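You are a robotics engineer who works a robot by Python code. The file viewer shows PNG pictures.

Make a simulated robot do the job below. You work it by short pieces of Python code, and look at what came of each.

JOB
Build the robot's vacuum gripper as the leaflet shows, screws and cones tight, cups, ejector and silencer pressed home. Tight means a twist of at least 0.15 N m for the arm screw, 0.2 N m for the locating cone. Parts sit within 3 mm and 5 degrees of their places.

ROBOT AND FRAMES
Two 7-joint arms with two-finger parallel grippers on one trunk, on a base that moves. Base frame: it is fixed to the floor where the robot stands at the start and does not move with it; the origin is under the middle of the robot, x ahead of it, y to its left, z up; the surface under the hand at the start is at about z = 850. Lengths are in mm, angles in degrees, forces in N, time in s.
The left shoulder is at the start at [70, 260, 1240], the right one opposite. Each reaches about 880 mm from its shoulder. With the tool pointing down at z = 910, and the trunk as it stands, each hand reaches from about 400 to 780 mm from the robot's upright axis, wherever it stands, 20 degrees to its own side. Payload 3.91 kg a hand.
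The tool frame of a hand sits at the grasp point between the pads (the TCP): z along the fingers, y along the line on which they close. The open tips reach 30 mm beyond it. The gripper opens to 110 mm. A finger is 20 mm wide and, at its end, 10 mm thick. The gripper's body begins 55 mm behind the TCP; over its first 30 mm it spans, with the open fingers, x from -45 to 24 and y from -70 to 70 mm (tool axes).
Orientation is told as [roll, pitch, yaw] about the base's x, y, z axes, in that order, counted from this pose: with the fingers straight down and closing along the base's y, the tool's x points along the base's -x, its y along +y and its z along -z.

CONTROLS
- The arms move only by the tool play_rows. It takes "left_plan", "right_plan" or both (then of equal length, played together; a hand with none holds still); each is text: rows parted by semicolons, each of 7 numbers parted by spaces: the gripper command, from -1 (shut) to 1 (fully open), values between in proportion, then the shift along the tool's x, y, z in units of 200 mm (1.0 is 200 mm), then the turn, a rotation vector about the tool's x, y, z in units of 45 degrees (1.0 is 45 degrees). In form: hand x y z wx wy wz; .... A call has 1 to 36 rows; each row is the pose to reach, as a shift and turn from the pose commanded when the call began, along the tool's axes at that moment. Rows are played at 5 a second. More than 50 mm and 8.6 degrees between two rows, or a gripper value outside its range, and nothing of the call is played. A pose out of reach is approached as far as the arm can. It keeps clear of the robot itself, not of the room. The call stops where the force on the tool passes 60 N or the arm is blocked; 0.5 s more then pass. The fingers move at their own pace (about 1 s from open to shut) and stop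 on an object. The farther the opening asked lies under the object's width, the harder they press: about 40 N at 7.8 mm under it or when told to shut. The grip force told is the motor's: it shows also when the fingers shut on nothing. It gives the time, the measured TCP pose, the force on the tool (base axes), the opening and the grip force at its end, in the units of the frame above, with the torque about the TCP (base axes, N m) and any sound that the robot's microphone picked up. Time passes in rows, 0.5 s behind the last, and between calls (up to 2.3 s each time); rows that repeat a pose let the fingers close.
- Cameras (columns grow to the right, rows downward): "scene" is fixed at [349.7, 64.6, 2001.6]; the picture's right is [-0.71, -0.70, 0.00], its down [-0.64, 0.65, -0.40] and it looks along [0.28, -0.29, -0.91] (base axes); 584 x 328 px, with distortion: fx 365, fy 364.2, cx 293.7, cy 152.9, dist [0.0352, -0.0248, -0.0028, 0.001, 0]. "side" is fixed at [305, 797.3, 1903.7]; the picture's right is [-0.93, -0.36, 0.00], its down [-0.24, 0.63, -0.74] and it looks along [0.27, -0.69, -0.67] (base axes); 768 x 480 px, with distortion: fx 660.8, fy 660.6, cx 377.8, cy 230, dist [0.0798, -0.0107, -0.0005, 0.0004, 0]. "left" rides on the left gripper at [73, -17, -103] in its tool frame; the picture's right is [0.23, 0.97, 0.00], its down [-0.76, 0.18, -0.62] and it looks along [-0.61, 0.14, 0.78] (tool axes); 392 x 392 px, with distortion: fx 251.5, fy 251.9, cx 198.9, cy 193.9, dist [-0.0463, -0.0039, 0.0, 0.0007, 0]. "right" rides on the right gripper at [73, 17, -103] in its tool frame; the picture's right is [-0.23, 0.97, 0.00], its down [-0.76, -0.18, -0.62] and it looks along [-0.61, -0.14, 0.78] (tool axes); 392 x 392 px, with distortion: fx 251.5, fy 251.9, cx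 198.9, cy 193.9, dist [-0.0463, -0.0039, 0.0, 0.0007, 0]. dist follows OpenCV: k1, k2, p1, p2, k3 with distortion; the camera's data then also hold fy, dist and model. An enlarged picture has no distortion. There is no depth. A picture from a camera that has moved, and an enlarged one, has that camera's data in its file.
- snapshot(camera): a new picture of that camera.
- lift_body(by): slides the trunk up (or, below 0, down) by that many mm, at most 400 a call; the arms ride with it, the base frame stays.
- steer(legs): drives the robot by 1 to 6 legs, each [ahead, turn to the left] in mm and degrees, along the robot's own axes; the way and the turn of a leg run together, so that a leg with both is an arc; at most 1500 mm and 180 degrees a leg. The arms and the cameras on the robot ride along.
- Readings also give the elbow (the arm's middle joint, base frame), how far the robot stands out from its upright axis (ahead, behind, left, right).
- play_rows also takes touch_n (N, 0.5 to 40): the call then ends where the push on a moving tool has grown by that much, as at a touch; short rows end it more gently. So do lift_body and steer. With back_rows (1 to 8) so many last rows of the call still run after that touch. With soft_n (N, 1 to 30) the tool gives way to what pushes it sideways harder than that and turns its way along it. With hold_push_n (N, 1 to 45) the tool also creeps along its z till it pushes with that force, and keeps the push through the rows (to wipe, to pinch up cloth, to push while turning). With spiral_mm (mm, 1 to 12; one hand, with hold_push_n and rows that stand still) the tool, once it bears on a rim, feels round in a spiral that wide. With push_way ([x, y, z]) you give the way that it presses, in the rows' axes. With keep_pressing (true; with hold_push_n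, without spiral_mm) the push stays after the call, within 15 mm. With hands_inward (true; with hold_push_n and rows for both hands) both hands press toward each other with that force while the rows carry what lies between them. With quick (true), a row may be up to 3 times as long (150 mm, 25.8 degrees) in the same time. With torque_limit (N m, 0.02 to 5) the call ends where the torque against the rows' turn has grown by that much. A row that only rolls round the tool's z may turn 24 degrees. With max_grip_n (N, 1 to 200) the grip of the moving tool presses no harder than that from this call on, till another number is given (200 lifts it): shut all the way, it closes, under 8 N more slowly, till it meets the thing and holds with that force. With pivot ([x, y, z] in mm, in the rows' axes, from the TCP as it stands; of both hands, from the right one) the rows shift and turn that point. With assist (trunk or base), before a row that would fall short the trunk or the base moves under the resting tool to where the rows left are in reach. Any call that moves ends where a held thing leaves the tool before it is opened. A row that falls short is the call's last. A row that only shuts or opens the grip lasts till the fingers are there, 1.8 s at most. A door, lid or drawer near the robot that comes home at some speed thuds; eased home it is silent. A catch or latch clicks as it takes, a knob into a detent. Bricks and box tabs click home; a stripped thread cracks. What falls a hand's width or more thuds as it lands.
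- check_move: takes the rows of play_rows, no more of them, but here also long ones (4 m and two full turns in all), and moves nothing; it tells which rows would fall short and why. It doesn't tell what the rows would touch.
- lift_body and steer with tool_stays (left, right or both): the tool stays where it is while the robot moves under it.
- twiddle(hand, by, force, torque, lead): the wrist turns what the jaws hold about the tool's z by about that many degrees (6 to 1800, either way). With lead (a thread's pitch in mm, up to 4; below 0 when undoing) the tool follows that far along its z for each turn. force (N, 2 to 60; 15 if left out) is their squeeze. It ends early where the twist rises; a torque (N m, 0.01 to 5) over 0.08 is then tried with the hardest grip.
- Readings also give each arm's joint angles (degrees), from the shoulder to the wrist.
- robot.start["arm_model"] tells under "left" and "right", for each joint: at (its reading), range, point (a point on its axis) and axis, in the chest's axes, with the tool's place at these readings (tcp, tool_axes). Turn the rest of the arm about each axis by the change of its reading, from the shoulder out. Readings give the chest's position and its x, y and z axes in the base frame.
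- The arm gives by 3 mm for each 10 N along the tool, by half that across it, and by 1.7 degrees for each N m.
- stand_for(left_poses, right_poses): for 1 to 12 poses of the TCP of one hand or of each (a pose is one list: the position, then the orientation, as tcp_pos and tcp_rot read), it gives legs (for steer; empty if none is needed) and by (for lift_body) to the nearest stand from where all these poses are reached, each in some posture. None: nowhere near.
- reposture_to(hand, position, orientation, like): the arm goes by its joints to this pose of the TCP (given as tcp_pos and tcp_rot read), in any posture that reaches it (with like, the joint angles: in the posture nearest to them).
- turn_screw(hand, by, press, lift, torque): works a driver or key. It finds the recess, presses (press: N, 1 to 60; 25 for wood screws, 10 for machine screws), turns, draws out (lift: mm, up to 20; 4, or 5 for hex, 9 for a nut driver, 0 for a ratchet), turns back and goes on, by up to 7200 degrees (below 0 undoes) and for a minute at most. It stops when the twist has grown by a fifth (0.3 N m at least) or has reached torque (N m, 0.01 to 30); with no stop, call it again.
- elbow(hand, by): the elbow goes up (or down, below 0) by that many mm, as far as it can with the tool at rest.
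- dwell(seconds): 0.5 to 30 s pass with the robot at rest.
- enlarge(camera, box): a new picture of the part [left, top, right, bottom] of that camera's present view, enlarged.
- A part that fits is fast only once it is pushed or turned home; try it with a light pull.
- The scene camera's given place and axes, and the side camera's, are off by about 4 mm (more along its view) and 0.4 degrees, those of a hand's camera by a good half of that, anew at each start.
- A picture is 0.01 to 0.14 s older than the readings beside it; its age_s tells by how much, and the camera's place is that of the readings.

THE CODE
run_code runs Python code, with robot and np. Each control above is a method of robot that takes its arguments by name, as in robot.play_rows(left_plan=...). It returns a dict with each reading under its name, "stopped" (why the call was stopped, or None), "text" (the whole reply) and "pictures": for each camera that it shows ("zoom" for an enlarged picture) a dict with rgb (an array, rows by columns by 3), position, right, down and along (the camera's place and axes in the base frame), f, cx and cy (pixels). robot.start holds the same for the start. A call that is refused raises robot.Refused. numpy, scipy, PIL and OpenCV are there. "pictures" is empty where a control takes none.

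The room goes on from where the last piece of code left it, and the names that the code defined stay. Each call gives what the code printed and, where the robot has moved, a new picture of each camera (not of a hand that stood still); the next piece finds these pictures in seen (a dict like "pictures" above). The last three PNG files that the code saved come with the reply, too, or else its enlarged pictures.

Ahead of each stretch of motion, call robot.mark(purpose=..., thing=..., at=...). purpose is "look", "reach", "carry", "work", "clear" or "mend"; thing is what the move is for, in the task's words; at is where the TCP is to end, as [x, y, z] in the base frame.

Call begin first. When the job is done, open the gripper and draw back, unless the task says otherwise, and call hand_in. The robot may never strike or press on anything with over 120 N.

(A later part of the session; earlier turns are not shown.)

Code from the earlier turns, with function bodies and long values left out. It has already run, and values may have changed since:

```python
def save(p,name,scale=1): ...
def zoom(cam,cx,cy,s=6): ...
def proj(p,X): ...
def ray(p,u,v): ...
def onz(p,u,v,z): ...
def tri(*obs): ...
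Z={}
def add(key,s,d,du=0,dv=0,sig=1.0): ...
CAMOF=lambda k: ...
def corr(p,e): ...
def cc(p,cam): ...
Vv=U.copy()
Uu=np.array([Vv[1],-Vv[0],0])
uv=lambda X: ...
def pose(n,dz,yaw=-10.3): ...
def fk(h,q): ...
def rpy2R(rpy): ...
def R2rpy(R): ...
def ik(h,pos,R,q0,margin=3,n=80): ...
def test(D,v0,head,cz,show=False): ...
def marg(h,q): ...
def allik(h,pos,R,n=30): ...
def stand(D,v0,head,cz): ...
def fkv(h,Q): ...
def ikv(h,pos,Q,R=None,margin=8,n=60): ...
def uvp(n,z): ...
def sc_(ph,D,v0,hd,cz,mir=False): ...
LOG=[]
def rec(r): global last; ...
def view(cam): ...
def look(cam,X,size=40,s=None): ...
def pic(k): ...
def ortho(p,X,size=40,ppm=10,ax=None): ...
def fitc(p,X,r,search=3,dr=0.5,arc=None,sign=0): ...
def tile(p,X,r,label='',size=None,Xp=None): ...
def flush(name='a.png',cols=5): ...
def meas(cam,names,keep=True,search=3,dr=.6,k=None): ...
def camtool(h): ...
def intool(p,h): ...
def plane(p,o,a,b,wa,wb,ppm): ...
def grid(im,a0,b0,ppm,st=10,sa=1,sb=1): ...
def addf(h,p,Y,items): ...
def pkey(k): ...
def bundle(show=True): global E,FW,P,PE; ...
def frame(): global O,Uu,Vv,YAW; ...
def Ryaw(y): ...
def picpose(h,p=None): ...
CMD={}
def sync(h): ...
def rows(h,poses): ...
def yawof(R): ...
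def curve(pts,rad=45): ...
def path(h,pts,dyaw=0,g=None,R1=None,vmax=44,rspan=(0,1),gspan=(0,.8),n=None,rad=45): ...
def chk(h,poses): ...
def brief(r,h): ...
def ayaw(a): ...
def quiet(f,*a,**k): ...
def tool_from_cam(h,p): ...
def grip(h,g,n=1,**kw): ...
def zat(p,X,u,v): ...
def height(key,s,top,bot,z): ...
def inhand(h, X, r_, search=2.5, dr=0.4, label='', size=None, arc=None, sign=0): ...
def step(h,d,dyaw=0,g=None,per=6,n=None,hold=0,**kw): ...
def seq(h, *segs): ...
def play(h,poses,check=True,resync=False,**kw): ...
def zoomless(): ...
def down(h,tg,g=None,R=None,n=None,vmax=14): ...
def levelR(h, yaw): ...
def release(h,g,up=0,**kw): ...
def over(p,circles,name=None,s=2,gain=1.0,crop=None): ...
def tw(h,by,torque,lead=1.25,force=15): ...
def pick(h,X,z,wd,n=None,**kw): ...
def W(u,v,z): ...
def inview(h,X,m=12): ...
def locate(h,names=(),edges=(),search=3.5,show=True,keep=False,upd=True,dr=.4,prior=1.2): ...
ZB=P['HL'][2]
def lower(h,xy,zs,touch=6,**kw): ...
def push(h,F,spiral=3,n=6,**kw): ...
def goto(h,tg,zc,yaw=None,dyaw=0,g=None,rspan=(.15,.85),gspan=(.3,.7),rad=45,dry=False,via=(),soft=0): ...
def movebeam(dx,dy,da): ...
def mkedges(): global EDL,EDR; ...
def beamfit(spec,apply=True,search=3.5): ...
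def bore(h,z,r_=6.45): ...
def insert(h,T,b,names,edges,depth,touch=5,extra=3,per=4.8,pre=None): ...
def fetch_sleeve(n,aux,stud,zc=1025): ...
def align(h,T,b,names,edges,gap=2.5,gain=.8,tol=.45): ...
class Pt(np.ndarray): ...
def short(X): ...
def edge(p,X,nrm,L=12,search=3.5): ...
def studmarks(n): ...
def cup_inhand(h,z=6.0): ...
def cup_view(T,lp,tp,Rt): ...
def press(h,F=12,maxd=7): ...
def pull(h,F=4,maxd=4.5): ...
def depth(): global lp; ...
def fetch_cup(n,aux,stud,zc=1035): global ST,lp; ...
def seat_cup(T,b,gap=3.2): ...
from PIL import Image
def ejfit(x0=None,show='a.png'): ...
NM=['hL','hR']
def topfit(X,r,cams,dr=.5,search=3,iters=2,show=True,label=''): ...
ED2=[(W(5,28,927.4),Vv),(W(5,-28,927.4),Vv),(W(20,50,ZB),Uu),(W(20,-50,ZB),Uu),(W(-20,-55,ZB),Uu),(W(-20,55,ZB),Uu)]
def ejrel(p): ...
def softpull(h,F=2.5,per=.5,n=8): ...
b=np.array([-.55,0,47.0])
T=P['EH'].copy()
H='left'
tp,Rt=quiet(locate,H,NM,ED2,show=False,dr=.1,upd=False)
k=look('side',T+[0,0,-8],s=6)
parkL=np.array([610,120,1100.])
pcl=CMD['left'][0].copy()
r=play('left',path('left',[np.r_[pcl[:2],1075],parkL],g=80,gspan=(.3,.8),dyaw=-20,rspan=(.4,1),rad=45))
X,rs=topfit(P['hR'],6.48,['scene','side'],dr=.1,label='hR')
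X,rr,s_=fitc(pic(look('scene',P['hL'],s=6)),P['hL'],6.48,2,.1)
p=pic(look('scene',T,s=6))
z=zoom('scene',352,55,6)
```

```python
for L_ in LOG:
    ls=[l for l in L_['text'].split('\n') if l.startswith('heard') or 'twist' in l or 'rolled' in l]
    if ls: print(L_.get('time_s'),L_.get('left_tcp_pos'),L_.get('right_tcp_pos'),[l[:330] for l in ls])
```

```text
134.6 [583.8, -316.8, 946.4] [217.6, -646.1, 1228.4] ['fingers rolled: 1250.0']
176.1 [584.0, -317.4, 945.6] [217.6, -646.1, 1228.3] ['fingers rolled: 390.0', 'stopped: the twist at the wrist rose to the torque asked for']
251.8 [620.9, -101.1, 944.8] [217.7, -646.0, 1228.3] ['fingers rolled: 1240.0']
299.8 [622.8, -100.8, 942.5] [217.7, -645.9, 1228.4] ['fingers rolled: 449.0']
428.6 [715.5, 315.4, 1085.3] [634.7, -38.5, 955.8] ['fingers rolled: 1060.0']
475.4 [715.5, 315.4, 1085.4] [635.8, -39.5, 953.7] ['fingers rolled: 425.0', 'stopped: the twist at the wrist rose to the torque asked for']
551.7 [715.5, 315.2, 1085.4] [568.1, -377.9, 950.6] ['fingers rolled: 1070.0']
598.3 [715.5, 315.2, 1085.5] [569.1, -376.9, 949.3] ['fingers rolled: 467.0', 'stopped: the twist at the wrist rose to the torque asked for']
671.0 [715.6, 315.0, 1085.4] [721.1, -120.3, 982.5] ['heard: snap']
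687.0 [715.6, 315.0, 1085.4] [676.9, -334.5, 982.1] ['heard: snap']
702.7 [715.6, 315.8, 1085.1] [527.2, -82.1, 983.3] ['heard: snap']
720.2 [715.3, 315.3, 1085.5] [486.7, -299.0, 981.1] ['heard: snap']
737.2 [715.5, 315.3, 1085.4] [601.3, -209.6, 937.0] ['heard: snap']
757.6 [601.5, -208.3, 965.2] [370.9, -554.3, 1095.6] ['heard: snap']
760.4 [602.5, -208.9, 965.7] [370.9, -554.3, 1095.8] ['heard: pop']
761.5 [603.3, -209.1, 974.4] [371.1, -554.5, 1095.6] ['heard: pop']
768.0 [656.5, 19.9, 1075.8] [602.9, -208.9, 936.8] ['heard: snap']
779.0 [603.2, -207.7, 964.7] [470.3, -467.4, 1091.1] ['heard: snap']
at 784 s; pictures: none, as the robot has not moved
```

```python
for L_ in LOG:
    t_=L_.get('time_s')
    if t_ and 250<t_<330: print(t_,L_['left_tcp_pos'],L_['left_tcp_rot'],'T',L_['left_wrist_torque'],'open',L_['left_opening'],L_['left_gripper_force'],(L_['stopped'] or '')[:140],[l[:200] for l in L_['text'].split('\n')[23:]])
```

```text
251.8 [620.9, -101.1, 944.8] [0.2, 0.1, 9.1] T [-0.03, 0.01, 0.01] open 20.1 0.0  ['chest axes: [[0.8648, -0.5021, -0.0002], [0.5021, 0.8648, 0.0002], [0.0001, -0.0003, 1.0]]', 'fingers rolled: 1240.0', 'strokes: 8']
299.8 [622.8, -100.8, 942.5] [0.1, -0.3, 81.1] T [-0.01, -0.01, 0.01] open 20.1 0.1 it turns too hard, or the strokes slip, at about 0.21 N m ['chest axes: [[0.8648, -0.5021, -0.0001], [0.5021, 0.8648, 0.0001], [0.0001, -0.0002, 1.0]]', 'fingers rolled: 449.0', 'strokes: 6', 'stopped: it turns too hard, or the strokes slip, at about 0.21 N m']
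300.7 [622.9, -100.6, 942.8] [0.1, -0.3, 81.1] T [-0.04, -0.04, 0.01] open 12.0 39.9  ['chest position: [94.8, -24.9, 1295.0]', 'chest axes: [[0.8648, -0.502, -0.0002], [0.502, 0.8648, 0.0], [0.0002, -0.0001, 1.0]]']
303.9 [622.2, -100.5, 943.0] [0.4, -0.1, 57.3] T [-0.03, -0.05, 0.04] open 12.1 40.5  []
305.2 [621.6, -99.3, 943.4] [0.4, -0.1, 57.2] T [0.01, 0.03, -0.01] open 29.7 0.1  ['chest position: [93.1, -25.6, 1296.8]', 'chest axes: [[0.8648, -0.5021, -0.0001], [0.5021, 0.8648, 0.0001], [0.0001, -0.0002, 1.0]]']
307.6 [803.2, -11.3, 1083.9] [0.4, 0.0, 102.1] T [0.01, -0.01, -0.01] open 34.0 0.0  []
309.5 [715.7, 313.9, 1086.1] [0.1, -0.3, 130.2] T [-0.02, -0.02, 0.0] open 34.0 0.1  []
314.6 [715.8, 314.3, 1086.0] [0.1, -0.3, 130.2] T [-0.01, 0.05, -0.01] open 34.0 0.1  []
316.5 [716.4, 316.4, 1084.0] [0.1, -0.3, 130.2] T [0.05, 0.05, -0.02] open 34.0 0.0  []
318.1 [716.4, 316.4, 1084.2] [0.1, -0.3, 130.2] T [-0.02, -0.01, 0.02] open 34.0 0.0  ['chest position: [94.2, -25.2, 1296.0]', 'chest axes: [[0.9991, -0.0435, -0.0002], [0.0435, 0.9991, 0.0001], [0.0002, -0.0001, 1.0]]']
322.2 [716.3, 316.8, 1084.2] [0.1, -0.3, 130.2] T [0.01, 0.03, 0.0] open 34.0 0.1  []
323.6 [716.3, 316.7, 1084.2] [0.1, -0.3, 130.2] T [0.03, -0.01, 0.01] open 34.0 0.1 stopped in row 4 (right hand): the force on the tool changed by as much as was asked; the commanded pose now lies on the row's line, as far  ["stopped in row 4 (right hand): the force on the tool changed by as much as was asked; the commanded pose now lies on the row's line, as far along as the tool got"]
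324.2 [716.4, 316.7, 1084.2] [0.1, -0.3, 130.2] T [-0.01, -0.02, 0.0] open 34.0 0.1  []
at 784 s; pictures: none, as the robot has not moved
```

Request:
hand_in()

```text
Handed in.
```

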